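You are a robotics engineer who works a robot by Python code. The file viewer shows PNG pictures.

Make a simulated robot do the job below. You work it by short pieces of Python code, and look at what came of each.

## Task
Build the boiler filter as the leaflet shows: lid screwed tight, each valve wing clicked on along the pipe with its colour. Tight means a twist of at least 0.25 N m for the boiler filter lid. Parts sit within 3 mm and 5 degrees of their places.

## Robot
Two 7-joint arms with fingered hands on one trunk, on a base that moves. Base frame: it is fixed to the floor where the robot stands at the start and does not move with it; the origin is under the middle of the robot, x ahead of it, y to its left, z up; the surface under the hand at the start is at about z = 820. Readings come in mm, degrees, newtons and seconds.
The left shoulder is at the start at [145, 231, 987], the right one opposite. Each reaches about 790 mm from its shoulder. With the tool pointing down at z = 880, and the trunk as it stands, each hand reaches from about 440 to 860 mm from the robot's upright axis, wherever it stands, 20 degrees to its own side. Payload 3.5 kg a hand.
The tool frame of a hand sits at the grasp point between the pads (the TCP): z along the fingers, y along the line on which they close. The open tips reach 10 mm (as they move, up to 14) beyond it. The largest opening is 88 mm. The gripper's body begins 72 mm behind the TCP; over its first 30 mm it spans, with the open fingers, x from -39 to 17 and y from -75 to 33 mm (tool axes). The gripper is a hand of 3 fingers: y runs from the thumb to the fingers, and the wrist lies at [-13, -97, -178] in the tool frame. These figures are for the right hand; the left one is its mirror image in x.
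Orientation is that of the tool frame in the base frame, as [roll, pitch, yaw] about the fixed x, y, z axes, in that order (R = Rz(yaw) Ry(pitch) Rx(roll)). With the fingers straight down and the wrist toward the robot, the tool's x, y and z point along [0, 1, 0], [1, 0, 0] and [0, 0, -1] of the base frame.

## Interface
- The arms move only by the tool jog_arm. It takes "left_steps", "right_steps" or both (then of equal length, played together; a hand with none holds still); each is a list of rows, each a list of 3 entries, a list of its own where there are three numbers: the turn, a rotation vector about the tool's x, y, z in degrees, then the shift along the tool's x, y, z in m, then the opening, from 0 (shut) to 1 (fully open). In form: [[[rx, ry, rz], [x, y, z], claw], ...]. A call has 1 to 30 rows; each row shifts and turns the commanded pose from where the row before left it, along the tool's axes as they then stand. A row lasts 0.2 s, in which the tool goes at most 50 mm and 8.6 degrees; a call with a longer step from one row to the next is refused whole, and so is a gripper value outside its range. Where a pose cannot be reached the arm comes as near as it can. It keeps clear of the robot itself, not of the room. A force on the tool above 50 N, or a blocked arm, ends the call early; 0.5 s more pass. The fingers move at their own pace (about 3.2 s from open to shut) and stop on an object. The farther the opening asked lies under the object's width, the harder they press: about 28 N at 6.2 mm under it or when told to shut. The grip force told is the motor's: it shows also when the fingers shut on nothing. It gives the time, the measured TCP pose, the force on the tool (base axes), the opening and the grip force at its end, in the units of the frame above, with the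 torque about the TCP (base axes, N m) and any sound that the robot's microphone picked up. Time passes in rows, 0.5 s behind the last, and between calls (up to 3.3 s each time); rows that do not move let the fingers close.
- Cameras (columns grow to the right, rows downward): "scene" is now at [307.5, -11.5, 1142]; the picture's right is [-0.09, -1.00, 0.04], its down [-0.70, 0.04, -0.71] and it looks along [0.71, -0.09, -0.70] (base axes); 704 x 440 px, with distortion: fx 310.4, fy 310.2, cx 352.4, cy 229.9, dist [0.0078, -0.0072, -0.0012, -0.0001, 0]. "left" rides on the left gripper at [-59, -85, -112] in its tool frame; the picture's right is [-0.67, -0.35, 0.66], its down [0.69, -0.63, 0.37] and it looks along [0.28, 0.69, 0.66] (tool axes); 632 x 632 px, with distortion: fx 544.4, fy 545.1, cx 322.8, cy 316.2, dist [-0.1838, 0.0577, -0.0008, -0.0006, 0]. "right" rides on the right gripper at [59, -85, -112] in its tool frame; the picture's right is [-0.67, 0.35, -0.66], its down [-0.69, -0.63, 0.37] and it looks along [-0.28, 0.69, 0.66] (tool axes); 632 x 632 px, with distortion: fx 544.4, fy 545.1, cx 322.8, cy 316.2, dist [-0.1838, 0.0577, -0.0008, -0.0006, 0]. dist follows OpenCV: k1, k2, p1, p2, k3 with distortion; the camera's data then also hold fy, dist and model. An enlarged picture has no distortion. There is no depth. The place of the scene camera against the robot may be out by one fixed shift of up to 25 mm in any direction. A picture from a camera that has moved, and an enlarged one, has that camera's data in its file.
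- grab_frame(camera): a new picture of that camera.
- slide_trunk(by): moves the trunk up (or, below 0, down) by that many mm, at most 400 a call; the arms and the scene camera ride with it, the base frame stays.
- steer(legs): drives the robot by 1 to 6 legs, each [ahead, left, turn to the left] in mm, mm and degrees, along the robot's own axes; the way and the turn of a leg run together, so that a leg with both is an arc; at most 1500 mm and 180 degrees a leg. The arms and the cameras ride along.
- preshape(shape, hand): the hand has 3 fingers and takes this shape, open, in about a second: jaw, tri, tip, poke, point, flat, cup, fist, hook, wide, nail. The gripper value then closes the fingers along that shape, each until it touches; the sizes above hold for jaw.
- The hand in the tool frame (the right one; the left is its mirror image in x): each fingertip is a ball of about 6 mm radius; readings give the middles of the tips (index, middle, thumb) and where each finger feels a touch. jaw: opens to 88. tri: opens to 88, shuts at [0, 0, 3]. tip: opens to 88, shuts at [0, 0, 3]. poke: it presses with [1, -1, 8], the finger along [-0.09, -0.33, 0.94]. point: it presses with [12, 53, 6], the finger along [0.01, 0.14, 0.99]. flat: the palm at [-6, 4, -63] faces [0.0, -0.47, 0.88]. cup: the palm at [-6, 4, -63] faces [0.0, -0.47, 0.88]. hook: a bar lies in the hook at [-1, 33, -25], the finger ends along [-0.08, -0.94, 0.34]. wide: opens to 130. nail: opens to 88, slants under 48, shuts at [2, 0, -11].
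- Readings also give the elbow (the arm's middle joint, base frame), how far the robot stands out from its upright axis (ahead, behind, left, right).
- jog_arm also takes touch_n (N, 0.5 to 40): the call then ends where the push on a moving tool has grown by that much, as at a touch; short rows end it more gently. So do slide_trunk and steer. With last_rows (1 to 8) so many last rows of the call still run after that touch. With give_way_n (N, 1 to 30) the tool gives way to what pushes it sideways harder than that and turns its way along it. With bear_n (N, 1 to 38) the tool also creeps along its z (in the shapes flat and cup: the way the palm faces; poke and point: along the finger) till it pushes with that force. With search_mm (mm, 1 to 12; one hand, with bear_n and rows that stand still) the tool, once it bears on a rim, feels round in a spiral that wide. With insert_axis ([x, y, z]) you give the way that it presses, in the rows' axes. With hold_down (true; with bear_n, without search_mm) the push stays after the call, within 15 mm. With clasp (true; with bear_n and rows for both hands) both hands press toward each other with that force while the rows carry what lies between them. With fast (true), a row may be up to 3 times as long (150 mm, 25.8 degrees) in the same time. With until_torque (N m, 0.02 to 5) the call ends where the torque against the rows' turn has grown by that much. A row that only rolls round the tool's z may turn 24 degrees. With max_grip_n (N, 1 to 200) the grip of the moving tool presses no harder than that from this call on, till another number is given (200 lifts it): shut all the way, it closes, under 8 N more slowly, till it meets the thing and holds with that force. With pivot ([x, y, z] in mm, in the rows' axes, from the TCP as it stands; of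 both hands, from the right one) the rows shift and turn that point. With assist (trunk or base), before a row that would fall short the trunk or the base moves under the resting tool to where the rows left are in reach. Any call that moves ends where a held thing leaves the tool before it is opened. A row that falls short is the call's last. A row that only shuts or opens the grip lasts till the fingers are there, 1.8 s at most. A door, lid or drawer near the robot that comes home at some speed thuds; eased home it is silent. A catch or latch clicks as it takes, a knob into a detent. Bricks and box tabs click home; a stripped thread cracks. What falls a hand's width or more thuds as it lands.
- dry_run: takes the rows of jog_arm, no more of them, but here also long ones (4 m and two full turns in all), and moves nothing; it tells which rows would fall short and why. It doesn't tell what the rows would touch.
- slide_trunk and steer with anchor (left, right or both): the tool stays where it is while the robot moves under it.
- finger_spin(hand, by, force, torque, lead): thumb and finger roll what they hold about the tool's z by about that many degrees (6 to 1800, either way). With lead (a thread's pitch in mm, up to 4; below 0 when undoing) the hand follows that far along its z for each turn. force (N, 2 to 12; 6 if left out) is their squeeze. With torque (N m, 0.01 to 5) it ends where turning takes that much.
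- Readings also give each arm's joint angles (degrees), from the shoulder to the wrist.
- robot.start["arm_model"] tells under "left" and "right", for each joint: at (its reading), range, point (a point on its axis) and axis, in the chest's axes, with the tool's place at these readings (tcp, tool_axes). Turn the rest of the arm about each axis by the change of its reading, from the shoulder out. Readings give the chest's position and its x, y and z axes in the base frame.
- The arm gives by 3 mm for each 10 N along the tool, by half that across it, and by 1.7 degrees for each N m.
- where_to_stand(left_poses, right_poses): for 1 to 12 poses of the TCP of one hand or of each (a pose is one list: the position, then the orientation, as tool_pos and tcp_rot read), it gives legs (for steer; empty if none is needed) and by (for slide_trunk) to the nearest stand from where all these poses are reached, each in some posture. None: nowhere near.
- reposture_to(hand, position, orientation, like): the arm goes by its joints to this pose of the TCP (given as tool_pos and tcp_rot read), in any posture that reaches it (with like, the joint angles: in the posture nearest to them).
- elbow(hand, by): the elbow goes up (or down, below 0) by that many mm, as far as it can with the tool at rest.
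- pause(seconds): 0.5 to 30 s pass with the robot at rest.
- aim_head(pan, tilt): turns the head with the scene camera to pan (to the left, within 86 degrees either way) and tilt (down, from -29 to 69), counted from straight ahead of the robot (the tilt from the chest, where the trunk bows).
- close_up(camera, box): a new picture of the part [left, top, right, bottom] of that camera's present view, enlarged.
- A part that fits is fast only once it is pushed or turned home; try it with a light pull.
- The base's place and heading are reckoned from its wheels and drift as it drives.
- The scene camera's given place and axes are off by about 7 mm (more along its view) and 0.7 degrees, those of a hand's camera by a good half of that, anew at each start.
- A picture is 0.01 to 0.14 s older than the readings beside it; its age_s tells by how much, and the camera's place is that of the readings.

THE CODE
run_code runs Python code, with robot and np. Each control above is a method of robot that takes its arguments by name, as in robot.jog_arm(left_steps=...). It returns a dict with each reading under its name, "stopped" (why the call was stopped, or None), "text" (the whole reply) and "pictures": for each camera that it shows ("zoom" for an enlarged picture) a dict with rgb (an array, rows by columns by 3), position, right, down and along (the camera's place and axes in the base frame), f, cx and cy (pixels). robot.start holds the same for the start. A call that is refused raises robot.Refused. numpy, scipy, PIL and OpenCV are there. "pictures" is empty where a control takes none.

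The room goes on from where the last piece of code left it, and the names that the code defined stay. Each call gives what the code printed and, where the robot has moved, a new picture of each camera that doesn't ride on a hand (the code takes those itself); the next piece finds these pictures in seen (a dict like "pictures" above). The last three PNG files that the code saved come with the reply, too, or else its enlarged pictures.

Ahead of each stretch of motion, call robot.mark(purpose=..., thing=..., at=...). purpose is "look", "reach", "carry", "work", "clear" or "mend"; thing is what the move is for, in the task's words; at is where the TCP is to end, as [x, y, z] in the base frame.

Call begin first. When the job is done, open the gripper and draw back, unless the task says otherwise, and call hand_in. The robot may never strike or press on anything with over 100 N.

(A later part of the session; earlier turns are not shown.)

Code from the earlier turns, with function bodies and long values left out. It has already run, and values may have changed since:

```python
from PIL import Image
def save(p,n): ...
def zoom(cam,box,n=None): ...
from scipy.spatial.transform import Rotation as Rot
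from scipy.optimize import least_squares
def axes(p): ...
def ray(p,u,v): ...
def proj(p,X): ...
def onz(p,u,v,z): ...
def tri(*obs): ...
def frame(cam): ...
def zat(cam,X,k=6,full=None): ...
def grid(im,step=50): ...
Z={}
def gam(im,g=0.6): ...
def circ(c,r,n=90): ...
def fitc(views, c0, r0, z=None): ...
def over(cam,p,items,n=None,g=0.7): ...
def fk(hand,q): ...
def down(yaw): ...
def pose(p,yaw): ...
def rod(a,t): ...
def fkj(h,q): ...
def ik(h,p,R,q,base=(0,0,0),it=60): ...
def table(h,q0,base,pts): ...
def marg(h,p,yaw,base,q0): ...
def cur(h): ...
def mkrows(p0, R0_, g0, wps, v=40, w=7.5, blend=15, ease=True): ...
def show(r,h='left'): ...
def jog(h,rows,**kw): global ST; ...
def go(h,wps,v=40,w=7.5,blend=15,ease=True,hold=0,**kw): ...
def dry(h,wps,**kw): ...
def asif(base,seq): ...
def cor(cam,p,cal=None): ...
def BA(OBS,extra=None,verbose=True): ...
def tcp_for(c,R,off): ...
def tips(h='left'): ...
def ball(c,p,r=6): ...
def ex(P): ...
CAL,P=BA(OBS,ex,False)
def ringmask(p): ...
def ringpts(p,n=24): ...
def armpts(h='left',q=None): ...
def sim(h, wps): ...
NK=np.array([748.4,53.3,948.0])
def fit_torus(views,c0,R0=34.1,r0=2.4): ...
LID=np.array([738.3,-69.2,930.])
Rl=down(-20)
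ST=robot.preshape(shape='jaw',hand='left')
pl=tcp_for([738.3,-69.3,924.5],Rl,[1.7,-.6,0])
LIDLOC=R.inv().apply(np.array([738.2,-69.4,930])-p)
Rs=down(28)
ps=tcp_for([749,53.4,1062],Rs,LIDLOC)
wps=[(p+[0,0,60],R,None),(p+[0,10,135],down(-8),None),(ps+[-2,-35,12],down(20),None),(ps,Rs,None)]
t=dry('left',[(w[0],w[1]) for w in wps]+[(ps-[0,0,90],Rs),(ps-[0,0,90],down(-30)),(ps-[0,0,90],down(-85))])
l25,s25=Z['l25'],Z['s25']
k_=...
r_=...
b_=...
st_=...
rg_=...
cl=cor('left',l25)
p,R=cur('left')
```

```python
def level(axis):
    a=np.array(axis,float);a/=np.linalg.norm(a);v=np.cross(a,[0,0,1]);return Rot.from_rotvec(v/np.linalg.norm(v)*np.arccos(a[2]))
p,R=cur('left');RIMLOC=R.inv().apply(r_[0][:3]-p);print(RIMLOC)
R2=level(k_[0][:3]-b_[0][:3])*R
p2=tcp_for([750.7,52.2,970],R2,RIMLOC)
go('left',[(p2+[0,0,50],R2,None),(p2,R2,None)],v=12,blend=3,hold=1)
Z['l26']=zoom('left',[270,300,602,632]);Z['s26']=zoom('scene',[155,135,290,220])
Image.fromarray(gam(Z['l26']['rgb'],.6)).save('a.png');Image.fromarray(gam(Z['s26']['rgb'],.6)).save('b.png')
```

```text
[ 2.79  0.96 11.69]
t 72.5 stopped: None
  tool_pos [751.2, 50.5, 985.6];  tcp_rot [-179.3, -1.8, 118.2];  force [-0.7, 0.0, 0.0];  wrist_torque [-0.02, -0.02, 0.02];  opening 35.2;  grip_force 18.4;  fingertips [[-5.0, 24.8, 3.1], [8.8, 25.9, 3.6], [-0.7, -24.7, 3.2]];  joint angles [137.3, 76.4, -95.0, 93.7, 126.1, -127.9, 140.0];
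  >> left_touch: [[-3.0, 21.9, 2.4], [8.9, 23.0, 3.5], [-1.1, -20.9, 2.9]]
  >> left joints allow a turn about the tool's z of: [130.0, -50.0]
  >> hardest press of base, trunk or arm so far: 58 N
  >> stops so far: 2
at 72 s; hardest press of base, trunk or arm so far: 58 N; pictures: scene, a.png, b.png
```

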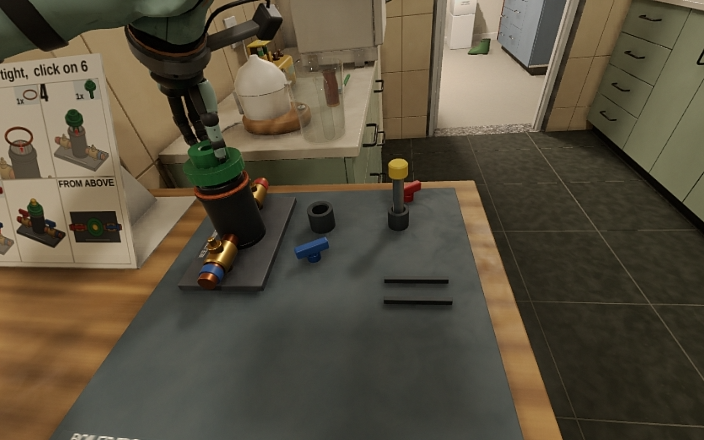

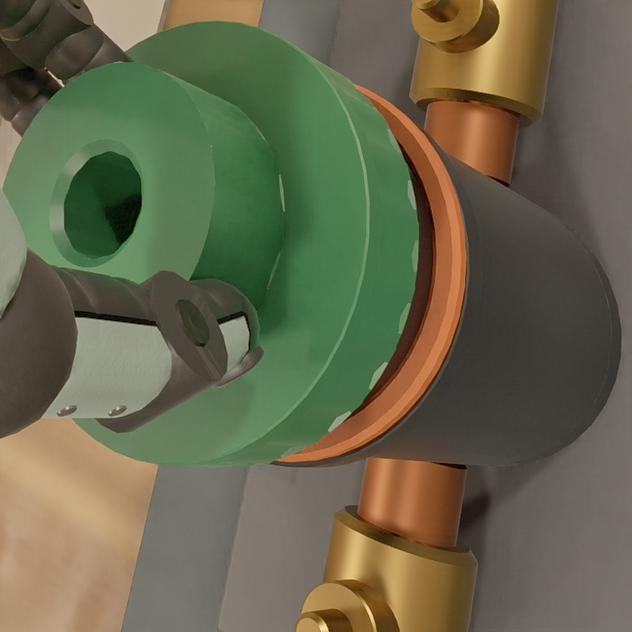

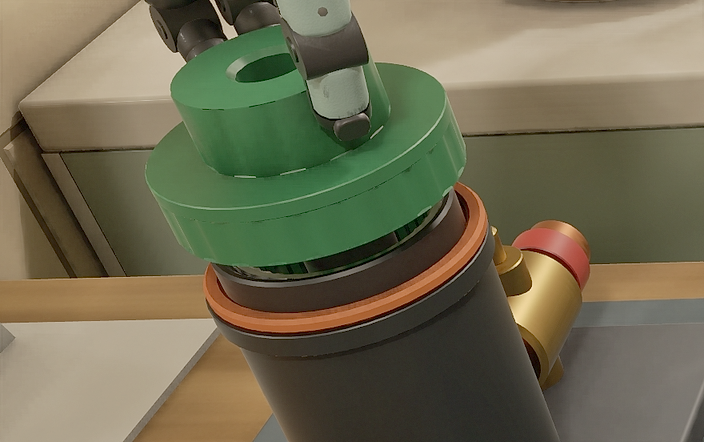

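```python
def fit_tilt(views,c0,r0):
    rays=[ray(cor(cam,p),*pt) for cam,p,pts in views for pt in pts];t=np.linspace(0,2*np.pi,2881)
    def f(x):
        Rm=Rot.from_rotvec(np.radians([x[4],x[5],0]));C=x[:3]+Rm.apply(np.c_[x[3]*np.cos(t),x[3]*np.sin(t),0*t]);n=Rm.apply([0,0,1]);res=[]
        for o,d in rays:
            X=o+d*((x[:3]-o)@n)/(d@n);i=np.linalg.norm(np.cross(C[:-1]-o,d),axis=1).argmin();m=np.cross(C[i+1]-C[i],d);m/=np.linalg.norm(m)
            res.append((C[i]-o)@m)
        return res
    so=least_squares(f,np.r_[c0,r0,1,1]);return so.x,round(float(np.sqrt(np.mean(so.fun**2))),2)
l26,s26=Z['l26'],Z['s26']
rt=[('left',l26,[(135,50),(215,20),(300,52),(350,120),(366,210),(345,330),(295,410),(200,464),(110,449)]),('scene',s26,[(145,177),(180,207),(250,208),(330,186),(400,153),(446,103),(420,69),(165,137)])]
fl=[('left',l26,[(469,250),(452,350),(410,418),(340,462),(290,465)]),('scene',s26,[(205,298),(240,331),(310,339),(400,317),(460,282),(494,238)])]
print('rim',fitc(rt,[750,52,972],36),fit_tilt(rt,[750,52,972],36));print('flange',fitc(fl,[750,52,936],36),fit_tilt(fl,[750,52,936],36))
rgv=[('left',l26,[(360,86),(425,135),(466,250),(450,340),(405,415),(340,457),(280,461)]),('scene',s26,[(204,288),(240,324),(310,332),(400,309),(460,273),(489,225),(465,187)])]
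print('ring',fitc(rgv,[750,52,938],36))
a,b=fitc(rt,[750,52,972],36)[0],fitc(rgv,[750,52,938],36)[0]
over('left',l26,[circ(a,a[3]),circ(b,b[3])],'a.png');over('scene',s26,[circ(a,a[3]),circ(b,b[3])],'b.png');
```

```text
rim (array([750.6 ,  51.87, 972.35,  36.87]), 2.81) (array([750.79,  52.29, 972.04,  37.23,  -0.74,   1.28]), 0.47)
flange (array([752.39,  53.21, 934.45,  37.66]), 1.47) (array([752.45,  53.14, 935.76,  37.62,   1.27,  -2.44]), 0.15)
ring (array([752.33,  52.95, 936.22,  37.16]), 1.75)
at 72 s; hardest press of base, trunk or arm so far: 58 N; pictures: a.png, b.png
```

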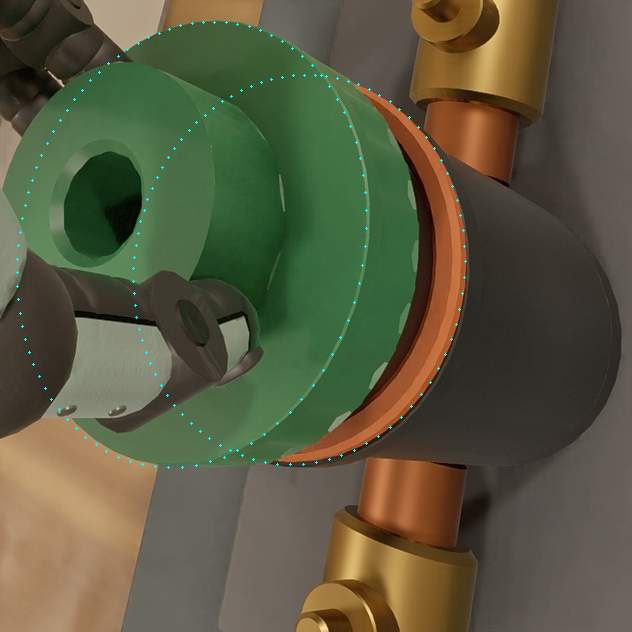

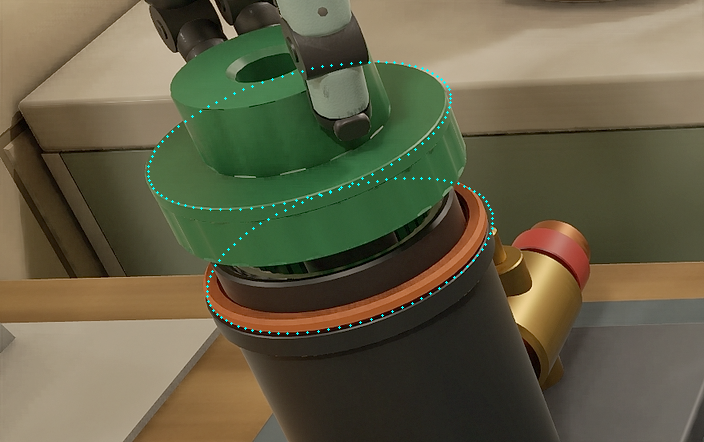

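```python
p,R=cur('left')
go('left',[(p+[1,.7,-5],R,None),(p+[1,.7,-19],R,None)],v=2,blend=0,ease=False,touch_n=4)
Z['l27']=zoom('left',[270,300,602,632]);Z['s27']=zoom('scene',[155,135,290,220])
Image.fromarray(gam(Z['l27']['rgb'],.6)).save('a.png');Image.fromarray(gam(Z['s27']['rgb'],.6)).save('b.png')
```

```text
t 74.7 stopped: stopped in row 8 (left hand): the force on the tool changed by as much as was asked; the commanded pose now lies on the row's line, as far along as the tool got
  tool_pos [751.9, 50.8, 974.2];  tcp_rot [-179.3, -1.8, 118.2];  force [0.7, -0.1, 1.6];  wrist_torque [-0.01, -0.03, -0.03];  opening 36.0;  grip_force 18.2;  fingertips [[-3.7, 24.1, 2.3], [8.5, 25.6, 2.8], [-0.2, -25.1, 2.3]];  joint angles [136.0, 76.8, -95.0, 94.9, 124.6, -126.4, 140.1];
  >> left_touch: [[-2.5, 22.2, 3.0], [9.1, 22.1, 2.4], [-0.2, -21.9, 2.1]]
  >> left joints allow a turn about the tool's z of: [140.0, -50.0]
  >> hardest press of base, trunk or arm so far: 58 N
  >> stops so far: 2
  >> stopped in row 8 (left hand): the force on the tool changed by as much as was asked; the commanded pose now lies on the row's line, as far along as the tool got
at 75 s; hardest press of base, trunk or arm so far: 58 N; pictures: scene, a.png, b.png
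```

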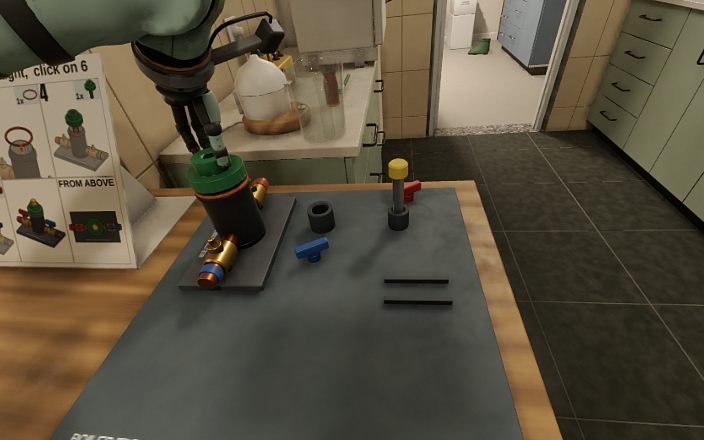

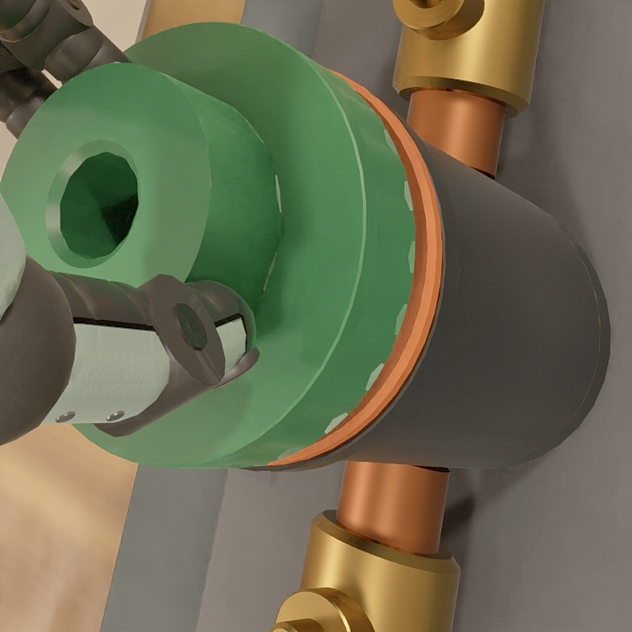

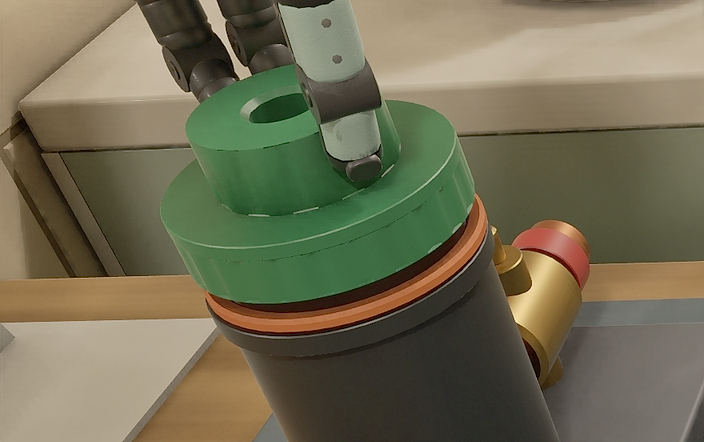

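```python
def turnrows(h,loc,deg,g,step=8.3,dz=0,ease=True):
    p,R=cur(h);c=p+R.apply(loc);n=abs(deg)/step
    wt=np.r_[.4,.8,np.ones(max(0,int(np.ceil(n-2.4)))),.8,.4] if ease else np.ones(int(np.ceil(n)))
    rows=[];pp,RR=p,R
    for s_ in np.cumsum(wt)/wt.sum():
        D=Rot.from_euler('z',deg*s_,degrees=True);Q=D*R;q=c+D.apply(p-c)+[0,0,dz*s_]
        rows.append([np.degrees((RR.inv()*Q).as_rotvec()).round(4).tolist(),(RR.inv().apply(q-pp)/1000).round(6).tolist(),g]);pp,RR=q,Q
    return rows
def lidpics():
    Z['lx']=zoom('left',[270,300,602,632]);Z['sx']=zoom('scene',[155,135,290,220]);Z['sy']=zoom('scene',[165,155,355,295])
    Image.fromarray(gam(Z['lx']['rgb'],.6)).save('a.png');Image.fromarray(gam(Z['sx']['rgb'],.6)).save('b.png');print(ST['left_elbow'])
robot.mark(purpose='work',thing='boiler filter lid',at=[749,52,972])
rows=turnrows('left',[2.9,.8,3],-108,0.3)
print(robot.dry_run(left_steps=rows)['text'])
jog('left',rows,bear_n=8,until_torque=0.2);lidpics()
```

```text
every row is in reach
left fingertips at the last pose, as now bent (base frame): [[748.0, 28.0, 969.0], [761.0, 29.0, 970.0], [742.0, 78.0, 971.0]]
t 78.0 stopped: None
  tool_pos [746.7, 54.7, 972.3];  tcp_rot [-179.5, -1.9, 10.5];  force [-1.2, 0.9, 7.7];  wrist_torque [0.05, 0.02, 0.04];  opening 36.6;  grip_force 17.8;  fingertips [[-5.2, 24.5, 2.9], [8.5, 25.6, 2.8], [-0.2, -25.1, 2.3]];  joint angles [107.2, 89.1, -62.4, 85.3, 143.7, -88.7, -1.5];
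  >> left_touch: [[-3.5, 21.6, 2.6], [9.2, 21.9, 2.6], [-1.1, -22.0, 2.5]]
  >> left joints allow a turn about the tool's z of: [30.0, -160.0]
  >> hardest press of base, trunk or arm so far: 58 N
  >> stops so far: 2
[542.0, 347.6, 1059.0]
at 78 s; hardest press of base, trunk or arm so far: 58 N; pictures: scene, a.png, b.png
```

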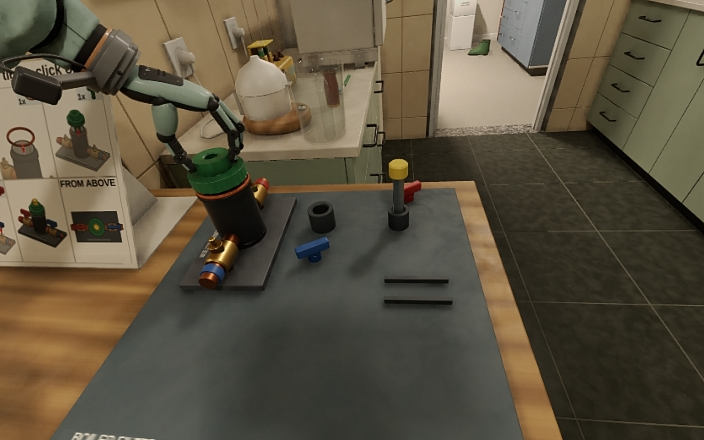

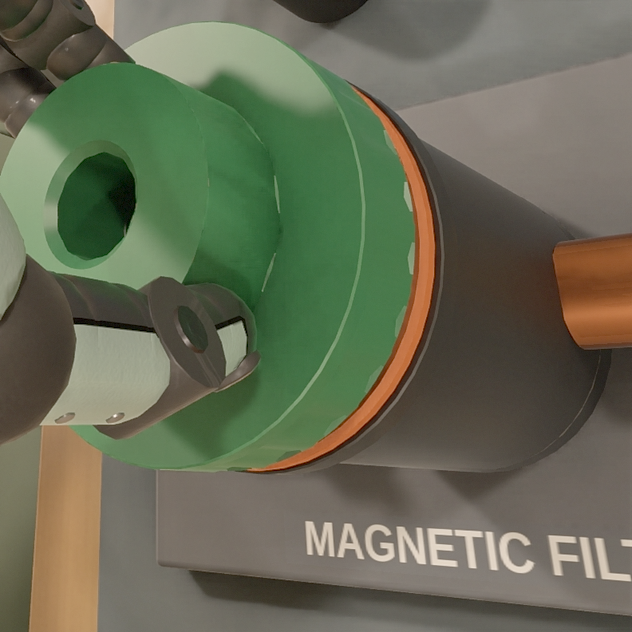

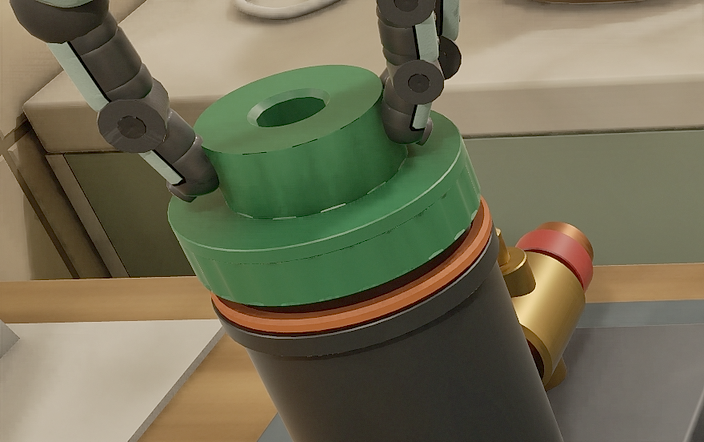

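```python
def touchc(h='left',r=22.5):
    T=np.array(ST[h+'_touch'],float);so=least_squares(lambda x:np.linalg.norm(T[:,:2]-x[:2],axis=1)-x[2],[2,0,r]);return so.x
def windback(y1,ztcp,c1=(749.8,53.2)):
    p,R=cur('left');c0=p+R.apply([2.5,.6,3]);y0=R.as_euler('xyz',degrees=True)[2]-90
    wps=[]
    for s_ in np.linspace(0,1,7)[1:]:
        Q=down(y0+(y1-y0)*s_);c=c0+(np.array([c1[0],c1[1],ztcp-3])-c0)*s_;wps.append((tcp_for(c,Q,[2,0,3]),Q,0.6))
    rows=[[[0,0,0],[0,0,0],0.6]]+mkrows(p,R,0.6,wps,w=8.4,blend=0)
    t=robot.dry_run(left_steps=rows)['text'];assert 'every row' in t,t
    jog('left',rows+[[[0,0,0],[0,0,0],0.3]],max_grip_n=18)
p,R=cur('left');print(p+R.apply([2.9,.8,3]))
robot.mark(purpose='work',thing='boiler filter lid',at=[749,52,971])
windback(36,972.5)
Z['l28']=zoom('left',[270,300,602,632],'c.png')
if not ST['stopped'] and ST['left_grip_force']>5:
    rows=turnrows('left',[2,0,3],-118,0.3)
    t=robot.dry_run(left_steps=rows)['text'];print(t)
    if 'every row' in t: jog('left',rows,bear_n=8,until_torque=0.2)
lidpics()
```

```text
[749.79  54.49 969.39]
t 84.5 stopped: None
  tool_pos [751.9, 49.8, 967.6];  tcp_rot [180.0, -0.5, 125.7];  force [1.1, 0.5, 0.1];  wrist_torque [-0.01, -0.01, -0.02];  opening 38.0;  grip_force 18.1;  fingertips [[-5.1, 25.2, 3.5], [10.6, 27.2, 2.5], [0.2, -24.0, 1.5]];  joint angles [135.6, 75.3, -95.5, 94.3, 127.7, -131.1, 150.9];
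  >> left_touch: [[-4.0, 22.3, 3.3], [9.5, 23.3, 2.4], [-0.1, -19.6, 2.2]]
  >> left joints allow a turn about the tool's z of: [150.0, -40.0]
  >> hardest press of base, trunk or arm so far: 58 N
  >> stops so far: 2
every row is in reach
left fingertips at the last pose, as now bent (base frame): [[747.0, 26.0, 965.0], [762.0, 27.0, 966.0], [745.0, 76.0, 966.0]]
t 88.1 stopped: None
  tool_pos [747.4, 53.7, 967.6];  tcp_rot [179.8, -0.6, 8.1];  force [-2.4, 4.3, 7.8];  wrist_torque [0.05, 0.07, 0.04];  opening 35.5;  grip_force 17.7;  fingertips [[-5.9, 23.2, 3.7], [8.6, 25.0, 3.2], [-1.8, -26.2, 1.7]];  joint angles [103.8, 88.0, -58.6, 83.4, 145.8, -90.6, -3.9];
  >> left_touch: [[-5.9, 20.7, 5.1], [9.0, 20.9, 3.5], [-0.9, -22.6, 2.8]]
  >> left joints allow a turn about the tool's z of: [30.0, -160.0]
  >> hardest press of base, trunk or arm so far: 58 N
  >> stops so far: 2
[549.6, 344.9, 1050.6]
at 88 s; hardest press of base, trunk or arm so far: 58 N; pictures: scene, c.png, a.png, b.png
```

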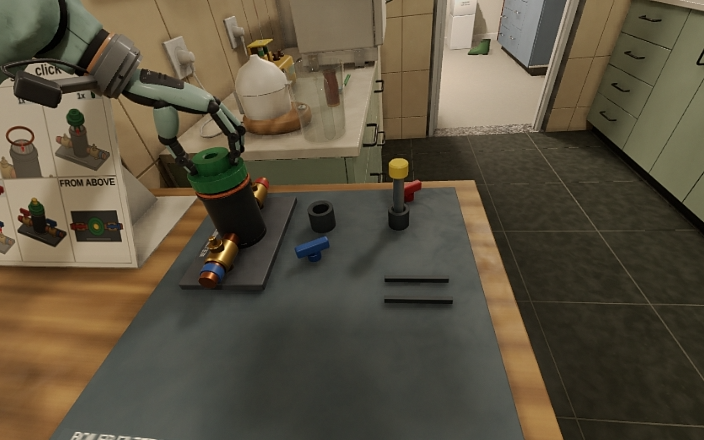

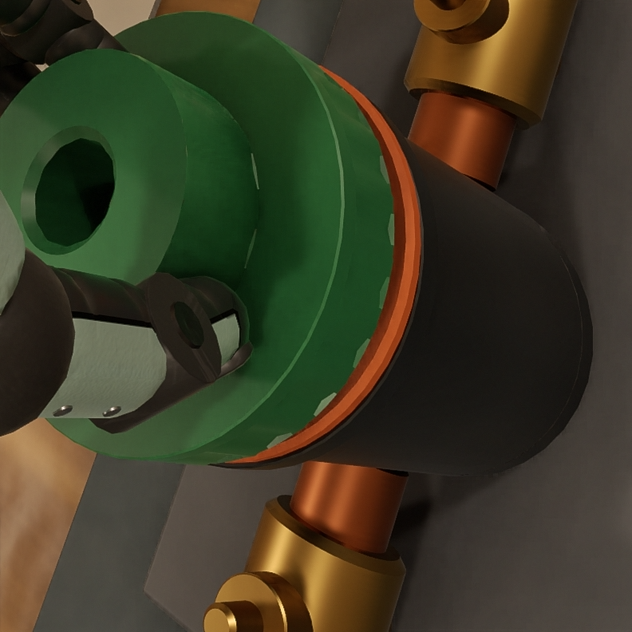

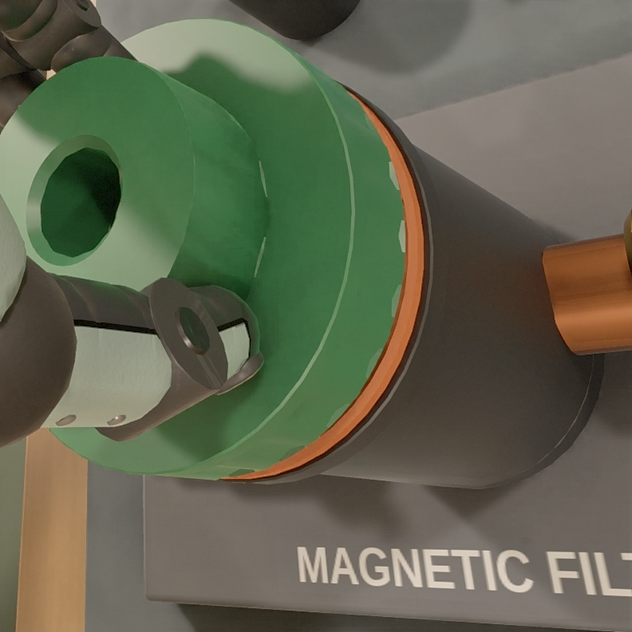

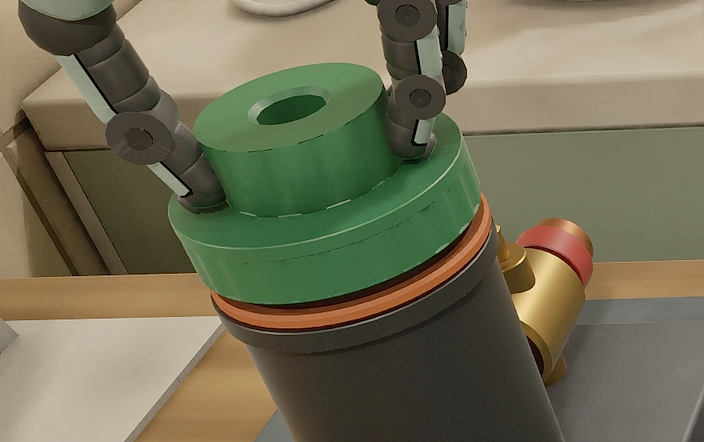

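```python
def arc(y1,cend,g,loc=(1.5,1,3),dz=0,w=8.4):
    p,R=cur('left');c0=p+R.apply(loc);y0=R.as_euler('xyz',degrees=True)[2]-90;wps=[]
    for s_ in np.linspace(0,1,7)[1:]:
        Q=down(y0+(y1-y0)*s_);c=c0+(np.array([cend[0],cend[1],c0[2]+dz])-c0)*s_;wps.append((tcp_for(c,Q,loc),Q,g))
    return mkrows(p,R,g,wps,w=w,blend=0)
def stroke(dz,y1=36,y2=-82):
    rows=[[[0,0,0],[0,0,-dz/1000],0.6],[[0,0,0],[0,0,0],0.6],[[0,0,0],[0,0,0],0.6]]+arc(y1,(752,52.3),0.6)
    t=robot.dry_run(left_steps=rows)['text'];assert 'every row' in t,t
    jog('left',rows+[[[0,0,0],[0,0,0],0.3]],max_grip_n=18);print(touchc())
    if not ST['stopped'] and ST['left_grip_force']>5:
        rows=arc(y2,(748.5,54.3),0.3)
        t=robot.dry_run(left_steps=rows)['text'];assert 'every row' in t,t
        jog('left',rows,bear_n=8,until_torque=0.2);print(touchc())
robot.mark(purpose='work',thing='boiler filter lid',at=[747,54,970])
stroke(6.5);lidpics()
```

```text
t 94.2 stopped: None
  tool_pos [753.4, 49.6, 970.4];  tcp_rot [-179.9, 0.0, 125.3];  force [2.6, 0.8, 1.9];  wrist_torque [0.07, -0.02, 0.01];  opening 37.6;  grip_force 17.8;  fingertips [[-6.1, 24.6, 2.8], [8.3, 25.7, 3.2], [-0.6, -24.4, 2.3]];  joint angles [134.2, 75.4, -93.3, 93.9, 127.3, -131.8, 150.9];
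  >> left_touch: [[-3.9, 21.0, 2.7], [8.1, 23.0, 2.9], [-0.4, -20.4, 1.8]]
  >> left joints allow a turn about the tool's z of: [150.0, -40.0]
  >> hardest press of base, trunk or arm so far: 58 N
  >> stops so far: 2
[ 5.61  0.96 22.18]
t 98.0 stopped: None
  tool_pos [744.5, 54.6, 969.1];  tcp_rot [179.9, -0.1, 8.4];  force [-1.8, -0.5, 7.9];  wrist_torque [0.07, -0.02, 0.05];  opening 35.9;  grip_force 18.0;  fingertips [[-5.0, 22.5, 2.6], [8.3, 25.7, 3.2], [-0.4, -25.0, 1.3]];  joint angles [102.6, 87.7, -56.5, 83.6, 145.7, -92.1, -2.0];
  >> left_touch: [[-3.9, 19.6, 3.8], [9.8, 21.8, 3.3], [1.9, -21.8, 2.3]]
  >> left joints allow a turn about the tool's z of: [30.0, -160.0]
  >> hardest press of base, trunk or arm so far: 58 N
  >> stops so far: 2
[ 6.29 -0.08 22.16]
[549.2, 343.0, 1047.9]
at 98 s; hardest press of base, trunk or arm so far: 58 N; pictures: scene, a.png, b.png
```

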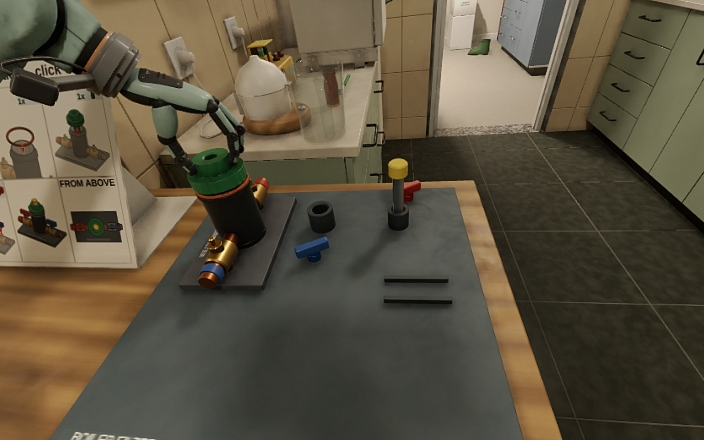

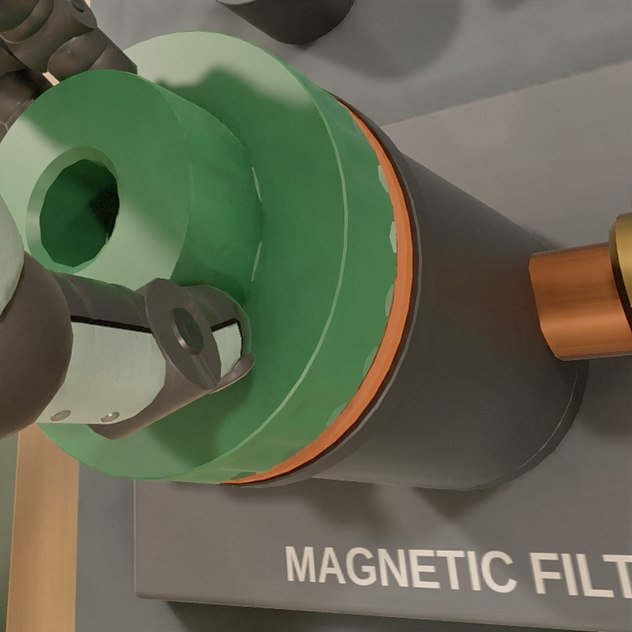

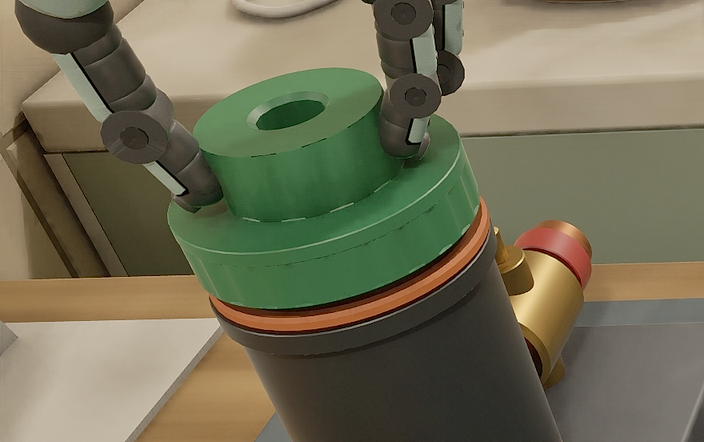

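```python
def stroke(dz,y1=38,y2=-84):
    rows=[[[0,0,0],[0,0,-dz/2000],0.6],[[0,0,0],[0,0,-dz/2000],0.6],[[0,0,0],[0,0,0],0.6]]+arc(y1,(751.2,53.2),0.6)
    t=robot.dry_run(left_steps=rows)['text'];assert 'every row' in t,t
    jog('left',rows+[[[0,0,0],[0,0,0],0.3]],max_grip_n=18);print(touchc())
    if not ST['stopped'] and ST['left_grip_force']>5:
        rows=arc(y2,(749.3,54.3),0.3)
        t=robot.dry_run(left_steps=rows)['text'];assert 'every row' in t,t
        jog('left',rows,bear_n=8,until_torque=0.2);print(touchc())
robot.mark(purpose='work',thing='boiler filter lid',at=[747,54,969])
stroke(4);lidpics()
```

```text
t 103.5 stopped: None
  tool_pos [753.1, 50.4, 970.0];  tcp_rot [179.9, -0.3, 128.1];  force [0.5, -0.5, 0.0];  wrist_torque [-0.02, -0.01, 0.04];  opening 35.2;  grip_force 18.0;  fingertips [[-6.3, 23.9, 2.7], [8.3, 25.7, 3.2], [-0.7, -24.7, 1.9]];  joint angles [132.8, 74.6, -91.7, 93.1, 129.5, -135.8, 155.5];
  >> left_touch: [[-5.3, 21.2, 3.1], [8.0, 22.1, 2.3], [-0.1, -20.9, 2.2]]
  >> left joints allow a turn about the tool's z of: [150.0, -40.0]
  >> hardest press of base, trunk or arm so far: 58 N
  >> stops so far: 2
[ 2.76  0.82 21.91]
t 107.3 stopped: None
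  tool_pos [745.6, 55.4, 966.4];  tcp_rot [179.8, 0.1, 6.1];  force [-4.3, -2.0, 9.4];  wrist_torque [-0.01, 0.02, -0.01];  opening 35.9;  grip_force 17.4;  fingertips [[-6.3, 23.9, 2.7], [8.3, 25.7, 3.2], [0.6, -24.7, 2.0]];  joint angles [99.0, 86.1, -51.5, 81.7, 146.6, -95.3, -3.4];
  >> left_touch: [[-5.1, 20.7, 2.7], [8.3, 21.9, 3.5], [-0.4, -19.9, 2.2]]
  >> left joints allow a turn about the tool's z of: [30.0, -160.0]
  >> hardest press of base, trunk or arm so far: 58 N
  >> stops so far: 2
[ 3.41  1.11 21.36]
[555.6, 341.3, 1038.8]
at 107 s; hardest press of base, trunk or arm so far: 58 N; pictures: scene, a.png, b.png
```

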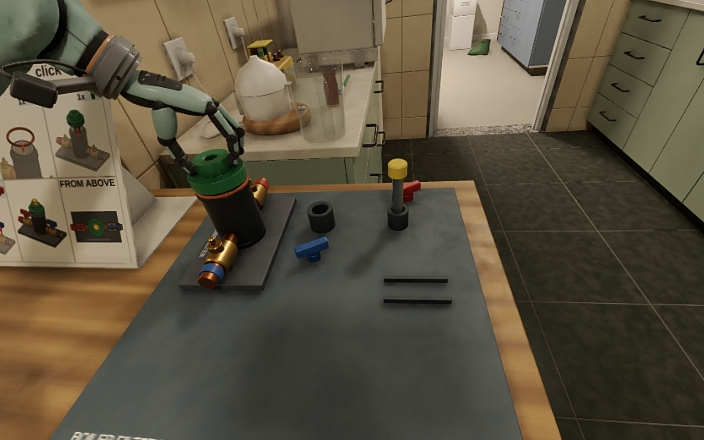

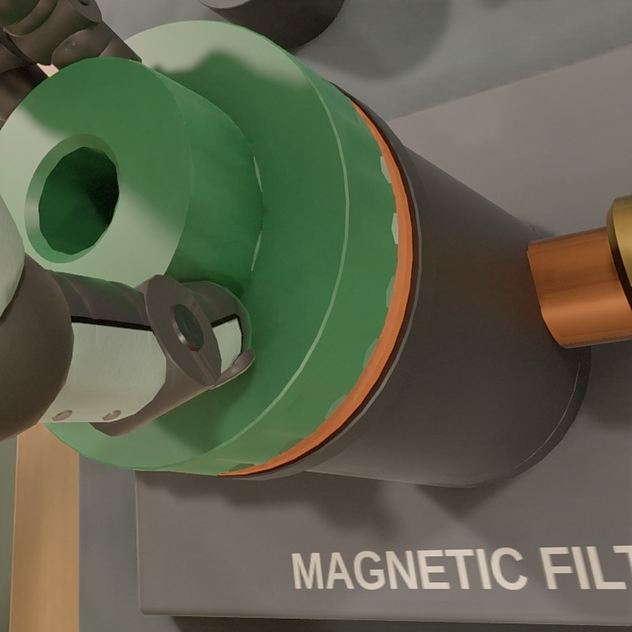

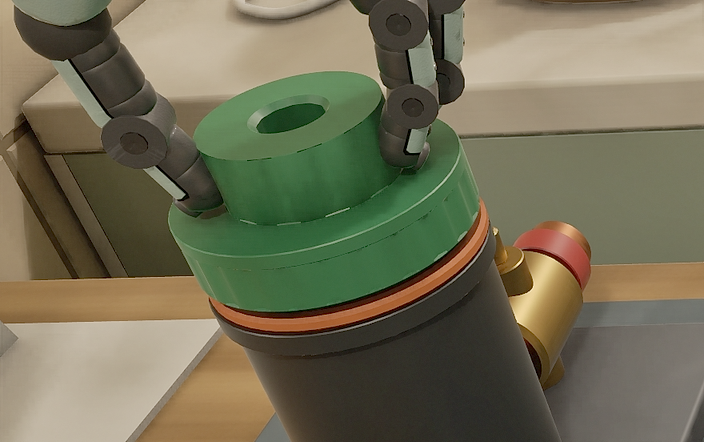

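```python
robot.mark(purpose='work',thing='boiler filter lid',at=[747,54,967])
stroke(5,y1=34);lidpics()
```

```text
t 112.6 stopped: None
  tool_pos [753.8, 51.3, 966.7];  tcp_rot [180.0, -0.1, 123.3];  force [-0.3, -1.2, 0.4];  wrist_torque [0.03, 0.0, 0.06];  opening 36.0;  grip_force 17.8;  fingertips [[-5.0, 23.4, 3.2], [10.1, 25.0, 3.2], [-1.3, -25.3, 1.6]];  joint angles [128.5, 76.3, -85.7, 95.2, 126.4, -135.1, 151.0];
  >> left_touch: [[-5.2, 19.8, 3.2], [9.1, 21.4, 2.9], [-0.3, -22.0, 1.7]]
  >> left joints allow a turn about the tool's z of: [150.0, -40.0]
  >> hardest press of base, trunk or arm so far: 58 N
  >> stops so far: 2
[ 4.29 -0.28 22.2 ]
t 116.1 stopped: None
  tool_pos [746.1, 54.6, 964.0];  tcp_rot [179.6, -0.4, 6.5];  force [-3.4, -1.0, 9.4];  wrist_torque [0.03, 0.01, 0.07];  opening 35.6;  grip_force 17.6;  fingertips [[-5.0, 23.4, 3.2], [8.0, 25.7, 3.0], [0.1, -24.4, 2.3]];  joint angles [96.0, 85.7, -47.4, 82.6, 144.8, -95.6, -2.1];
  >> left_touch: [[-4.8, 20.1, 3.1], [7.6, 22.1, 2.3], [-0.7, -21.4, 2.9]]
  >> left joints allow a turn about the tool's z of: [30.0, -160.0]
  >> hardest press of base, trunk or arm so far: 58 N
  >> stops so far: 2
[ 4.79  0.09 22.18]
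[552.6, 343.0, 1034.3]
at 116 s; hardest press of base, trunk or arm so far: 58 N; pictures: scene, a.png, b.png
```

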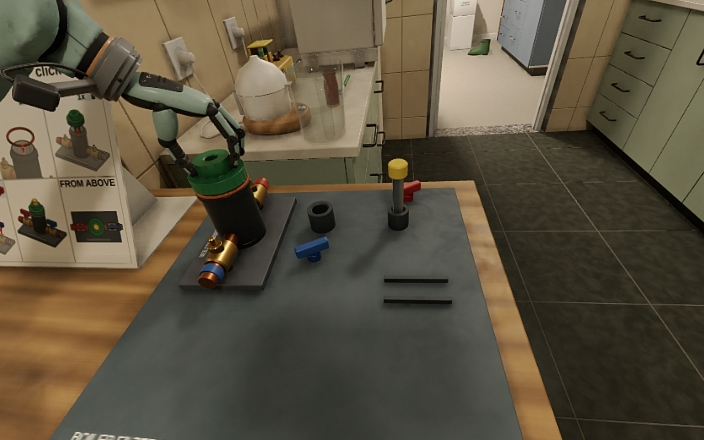

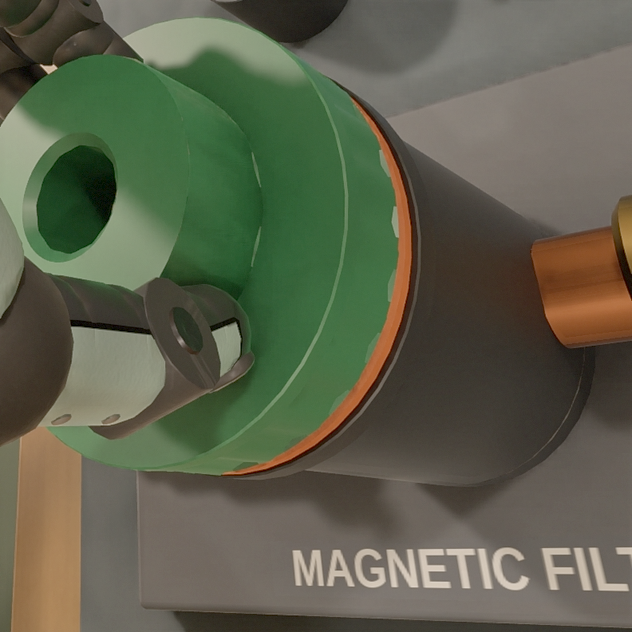

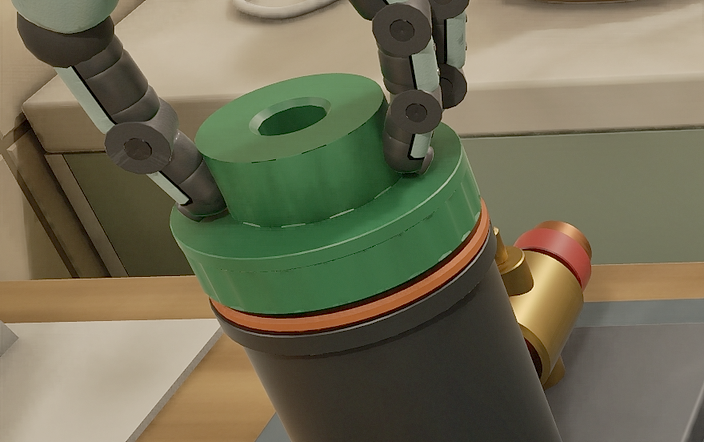

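```python
robot.mark(purpose='work',thing='boiler filter lid',at=[747,54,967])
stroke(8,y1=34);lidpics()
```

```text
t 121.4 stopped: None
  tool_pos [752.5, 50.9, 969.1];  tcp_rot [180.0, -0.4, 123.9];  force [-1.1, -1.7, 0.4];  wrist_torque [0.02, 0.0, 0.05];  opening 34.9;  grip_force 17.8;  fingertips [[-5.0, 23.4, 3.2], [8.6, 25.1, 3.2], [-1.2, -25.6, 2.2]];  joint angles [128.1, 76.0, -84.8, 94.7, 127.5, -137.0, 152.1];
  >> left_touch: [[-4.8, 20.2, 2.4], [8.4, 22.0, 3.4], [0.5, -21.4, 3.4]]
  >> left joints allow a turn about the tool's z of: [140.0, -40.0]
  >> hardest press of base, trunk or arm so far: 58 N
  >> stops so far: 2
[ 4.64  0.27 22.06]
t 125.0 stopped: None
  tool_pos [746.2, 56.4, 968.1];  tcp_rot [179.8, -0.2, 6.2];  force [-3.2, -2.3, 8.8];  wrist_torque [-0.07, 0.0, 0.0];  opening 35.1;  grip_force 17.5;  fingertips [[-6.1, 24.0, 3.4], [10.1, 26.3, 2.8], [0.2, -25.0, 2.2]];  joint angles [95.0, 84.7, -44.8, 81.6, 144.9, -98.2, -1.0];
  >> left_touch: [[-5.0, 20.6, 3.3], [8.7, 23.2, 3.1], [1.2, -20.8, 1.7]]
  >> left joints allow a turn about the tool's z of: [30.0, -160.0]
  >> hardest press of base, trunk or arm so far: 58 N
  >> stops so far: 2
[ 5.81  1.05 22.33]
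[554.2, 341.1, 1031.4]
at 125 s; hardest press of base, trunk or arm so far: 58 N; pictures: scene, a.png, b.png
```

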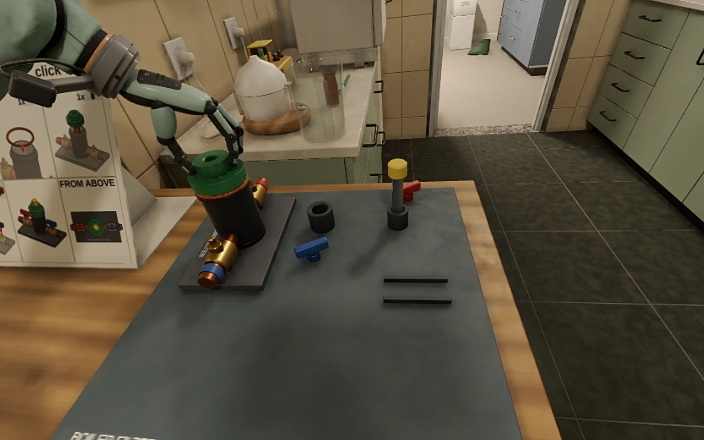

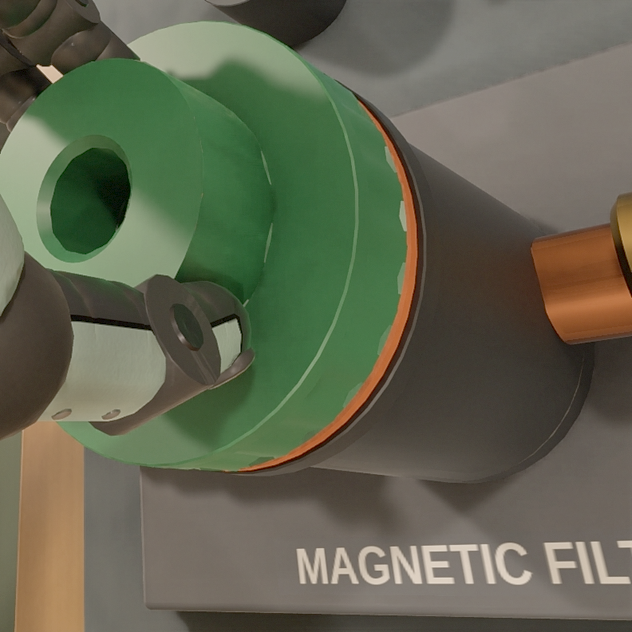

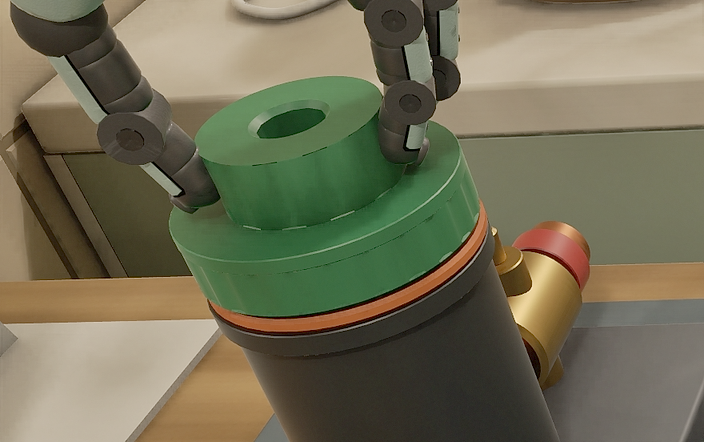

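```python
robot.mark(purpose='work',thing='boiler filter lid',at=[749,53,967])
rows=[[[0,0,0],[0,0,-.002],0.6]]*2+[[[0,0,0],[0,0,0],0.6]]+arc(12,(750.3,53.2),0.6)
t=robot.dry_run(left_steps=rows)['text'];assert 'every row' in t,t
jog('left',rows+[[[0,0,0],[0,0,0],0.3]],max_grip_n=22);print(touchc())
if not ST['stopped'] and ST['left_grip_force']>5:
    rows=arc(-80,(748.5,53.8),0.3,w=3.5);print(len(rows))
    t=robot.dry_run(left_steps=rows)['text'];assert 'every row' in t,t
    jog('left',rows,bear_n=10,until_torque=0.25)
lidpics()
```

```text
t 129.9 stopped: None
  tool_pos [752.9, 49.8, 967.6];  tcp_rot [-179.7, -0.1, 101.7];  force [-1.2, -2.2, -0.5];  wrist_torque [-0.01, 0.02, -0.01];  opening 33.8;  grip_force 22.3;  fingertips [[-5.5, 23.2, 3.2], [9.1, 25.2, 3.7], [0.7, -26.1, 3.1]];  joint angles [116.6, 81.7, -69.2, 100.9, 115.1, -123.5, 123.4];
  >> left_touch: [[-3.9, 20.4, 3.0], [9.0, 21.5, 2.9], [0.4, -22.3, 2.9]]
  >> left joints allow a turn about the tool's z of: [120.0, -70.0]
  >> hardest press of base, trunk or arm so far: 58 N
  >> stops so far: 2
[ 4.36 -0.33 22.32]
29
t 136.2 stopped: None
  tool_pos [745.8, 54.0, 965.4];  tcp_rot [-179.7, -0.2, 10.2];  force [1.8, -1.7, 10.6];  wrist_torque [-0.05, 0.0, 0.01];  opening 34.3;  grip_force 22.6;  fingertips [[-5.1, 24.0, 2.9], [8.9, 26.4, 2.5], [-0.6, -23.7, 2.7]];  joint angles [93.4, 85.4, -43.0, 84.4, 141.5, -96.5, 3.7];
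  >> left_touch: [[-4.2, 20.6, 2.5], [9.1, 23.0, 2.9], [1.2, -21.3, 2.3]]
  >> left joints allow a turn about the tool's z of: [30.0, -160.0]
  >> hardest press of base, trunk or arm so far: 58 N
  >> stops so far: 2
[552.8, 340.8, 1027.5]
at 136 s; hardest press of base, trunk or arm so far: 58 N; pictures: scene, a.png, b.png
```

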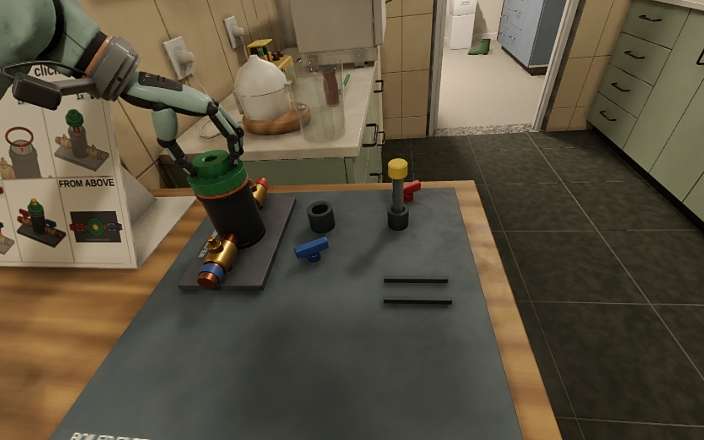

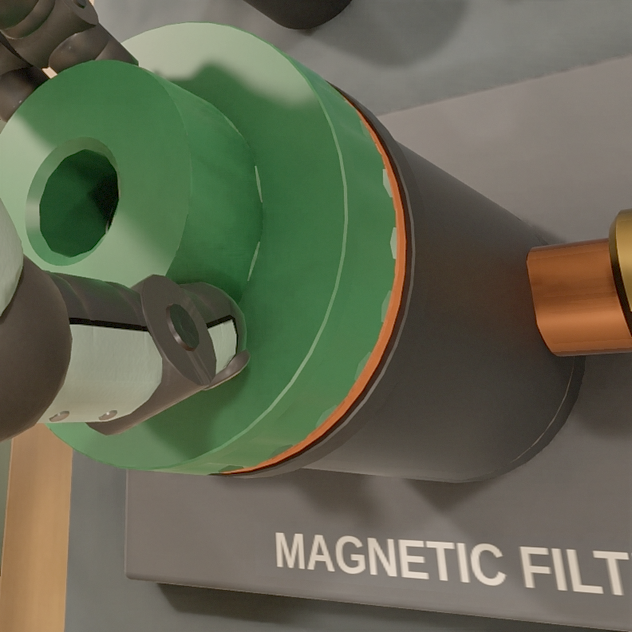

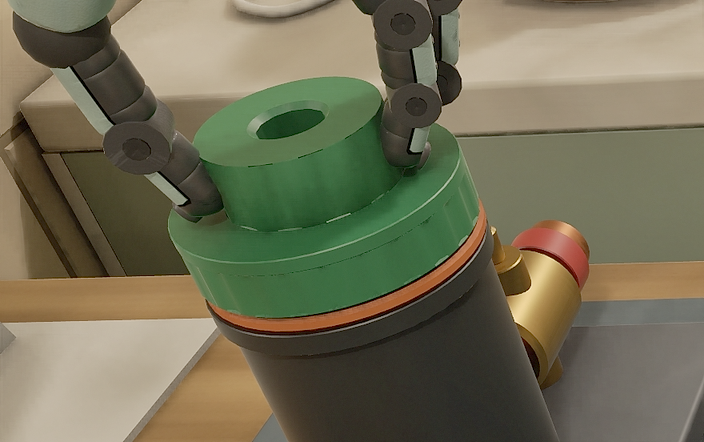

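```python
def stroke2(dz=5,y1=32):
    rows=[[[0,0,0],[0,0,-dz/2000],0.6]]*2+[[[0,0,0],[0,0,0],0.6]]+arc(y1,(750.5,53.0),0.6)
    t=robot.dry_run(left_steps=rows)['text'];assert 'every row' in t,t
    jog('left',rows+[[[0,0,0],[0,0,0],0.3]],max_grip_n=22);print(touchc())
    if not ST['stopped'] and ST['left_grip_force']>5:
        rows=arc(-84,(748.5,53.8),0.3,w=4.5);print(len(rows))
        t=robot.dry_run(left_steps=rows)['text'];assert 'every row' in t,t
        jog('left',rows,bear_n=10,until_torque=0.25)
robot.mark(purpose='work',thing='boiler filter lid',at=[749,53,966])
stroke2();lidpics()
```

```text
t 141.5 stopped: None
  tool_pos [751.0, 53.3, 966.0];  tcp_rot [-179.8, 0.0, 122.0];  force [-0.5, -0.6, -1.0];  wrist_torque [-0.02, 0.04, 0.03];  opening 36.5;  grip_force 21.9;  fingertips [[-5.0, 25.2, 2.5], [8.5, 24.6, 3.5], [-0.1, -25.2, 1.6]];  joint angles [124.8, 77.2, -80.5, 96.8, 126.4, -137.5, 151.5];
  >> left_touch: [[-4.1, 22.2, 2.7], [7.9, 22.1, 2.1], [1.3, -21.7, 1.8]]
  >> left joints allow a turn about the tool's z of: [140.0, -50.0]
  >> hardest press of base, trunk or arm so far: 58 N
  >> stops so far: 2
[ 1.72  0.63 22.34]
28
t 147.4 stopped: None
  tool_pos [747.2, 54.7, 964.9];  tcp_rot [179.9, -0.6, 6.5];  force [5.2, 1.0, 11.0];  wrist_torque [-0.05, -0.06, 0.03];  opening 35.4;  grip_force 22.1;  fingertips [[-5.0, 25.2, 2.5], [10.4, 24.8, 2.8], [1.9, -25.6, 1.7]];  joint angles [92.3, 84.0, -41.1, 82.5, 143.3, -98.9, 0.4];
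  >> left_touch: [[-4.2, 21.1, 3.3], [10.2, 22.5, 3.4], [2.6, -22.0, 1.8]]
  >> left joints allow a turn about the tool's z of: [30.0, -160.0]
  >> hardest press of base, trunk or arm so far: 58 N
  >> stops so far: 2
[558.4, 337.6, 1024.8]
at 147 s; hardest press of base, trunk or arm so far: 58 N; pictures: scene, a.png, b.png
```

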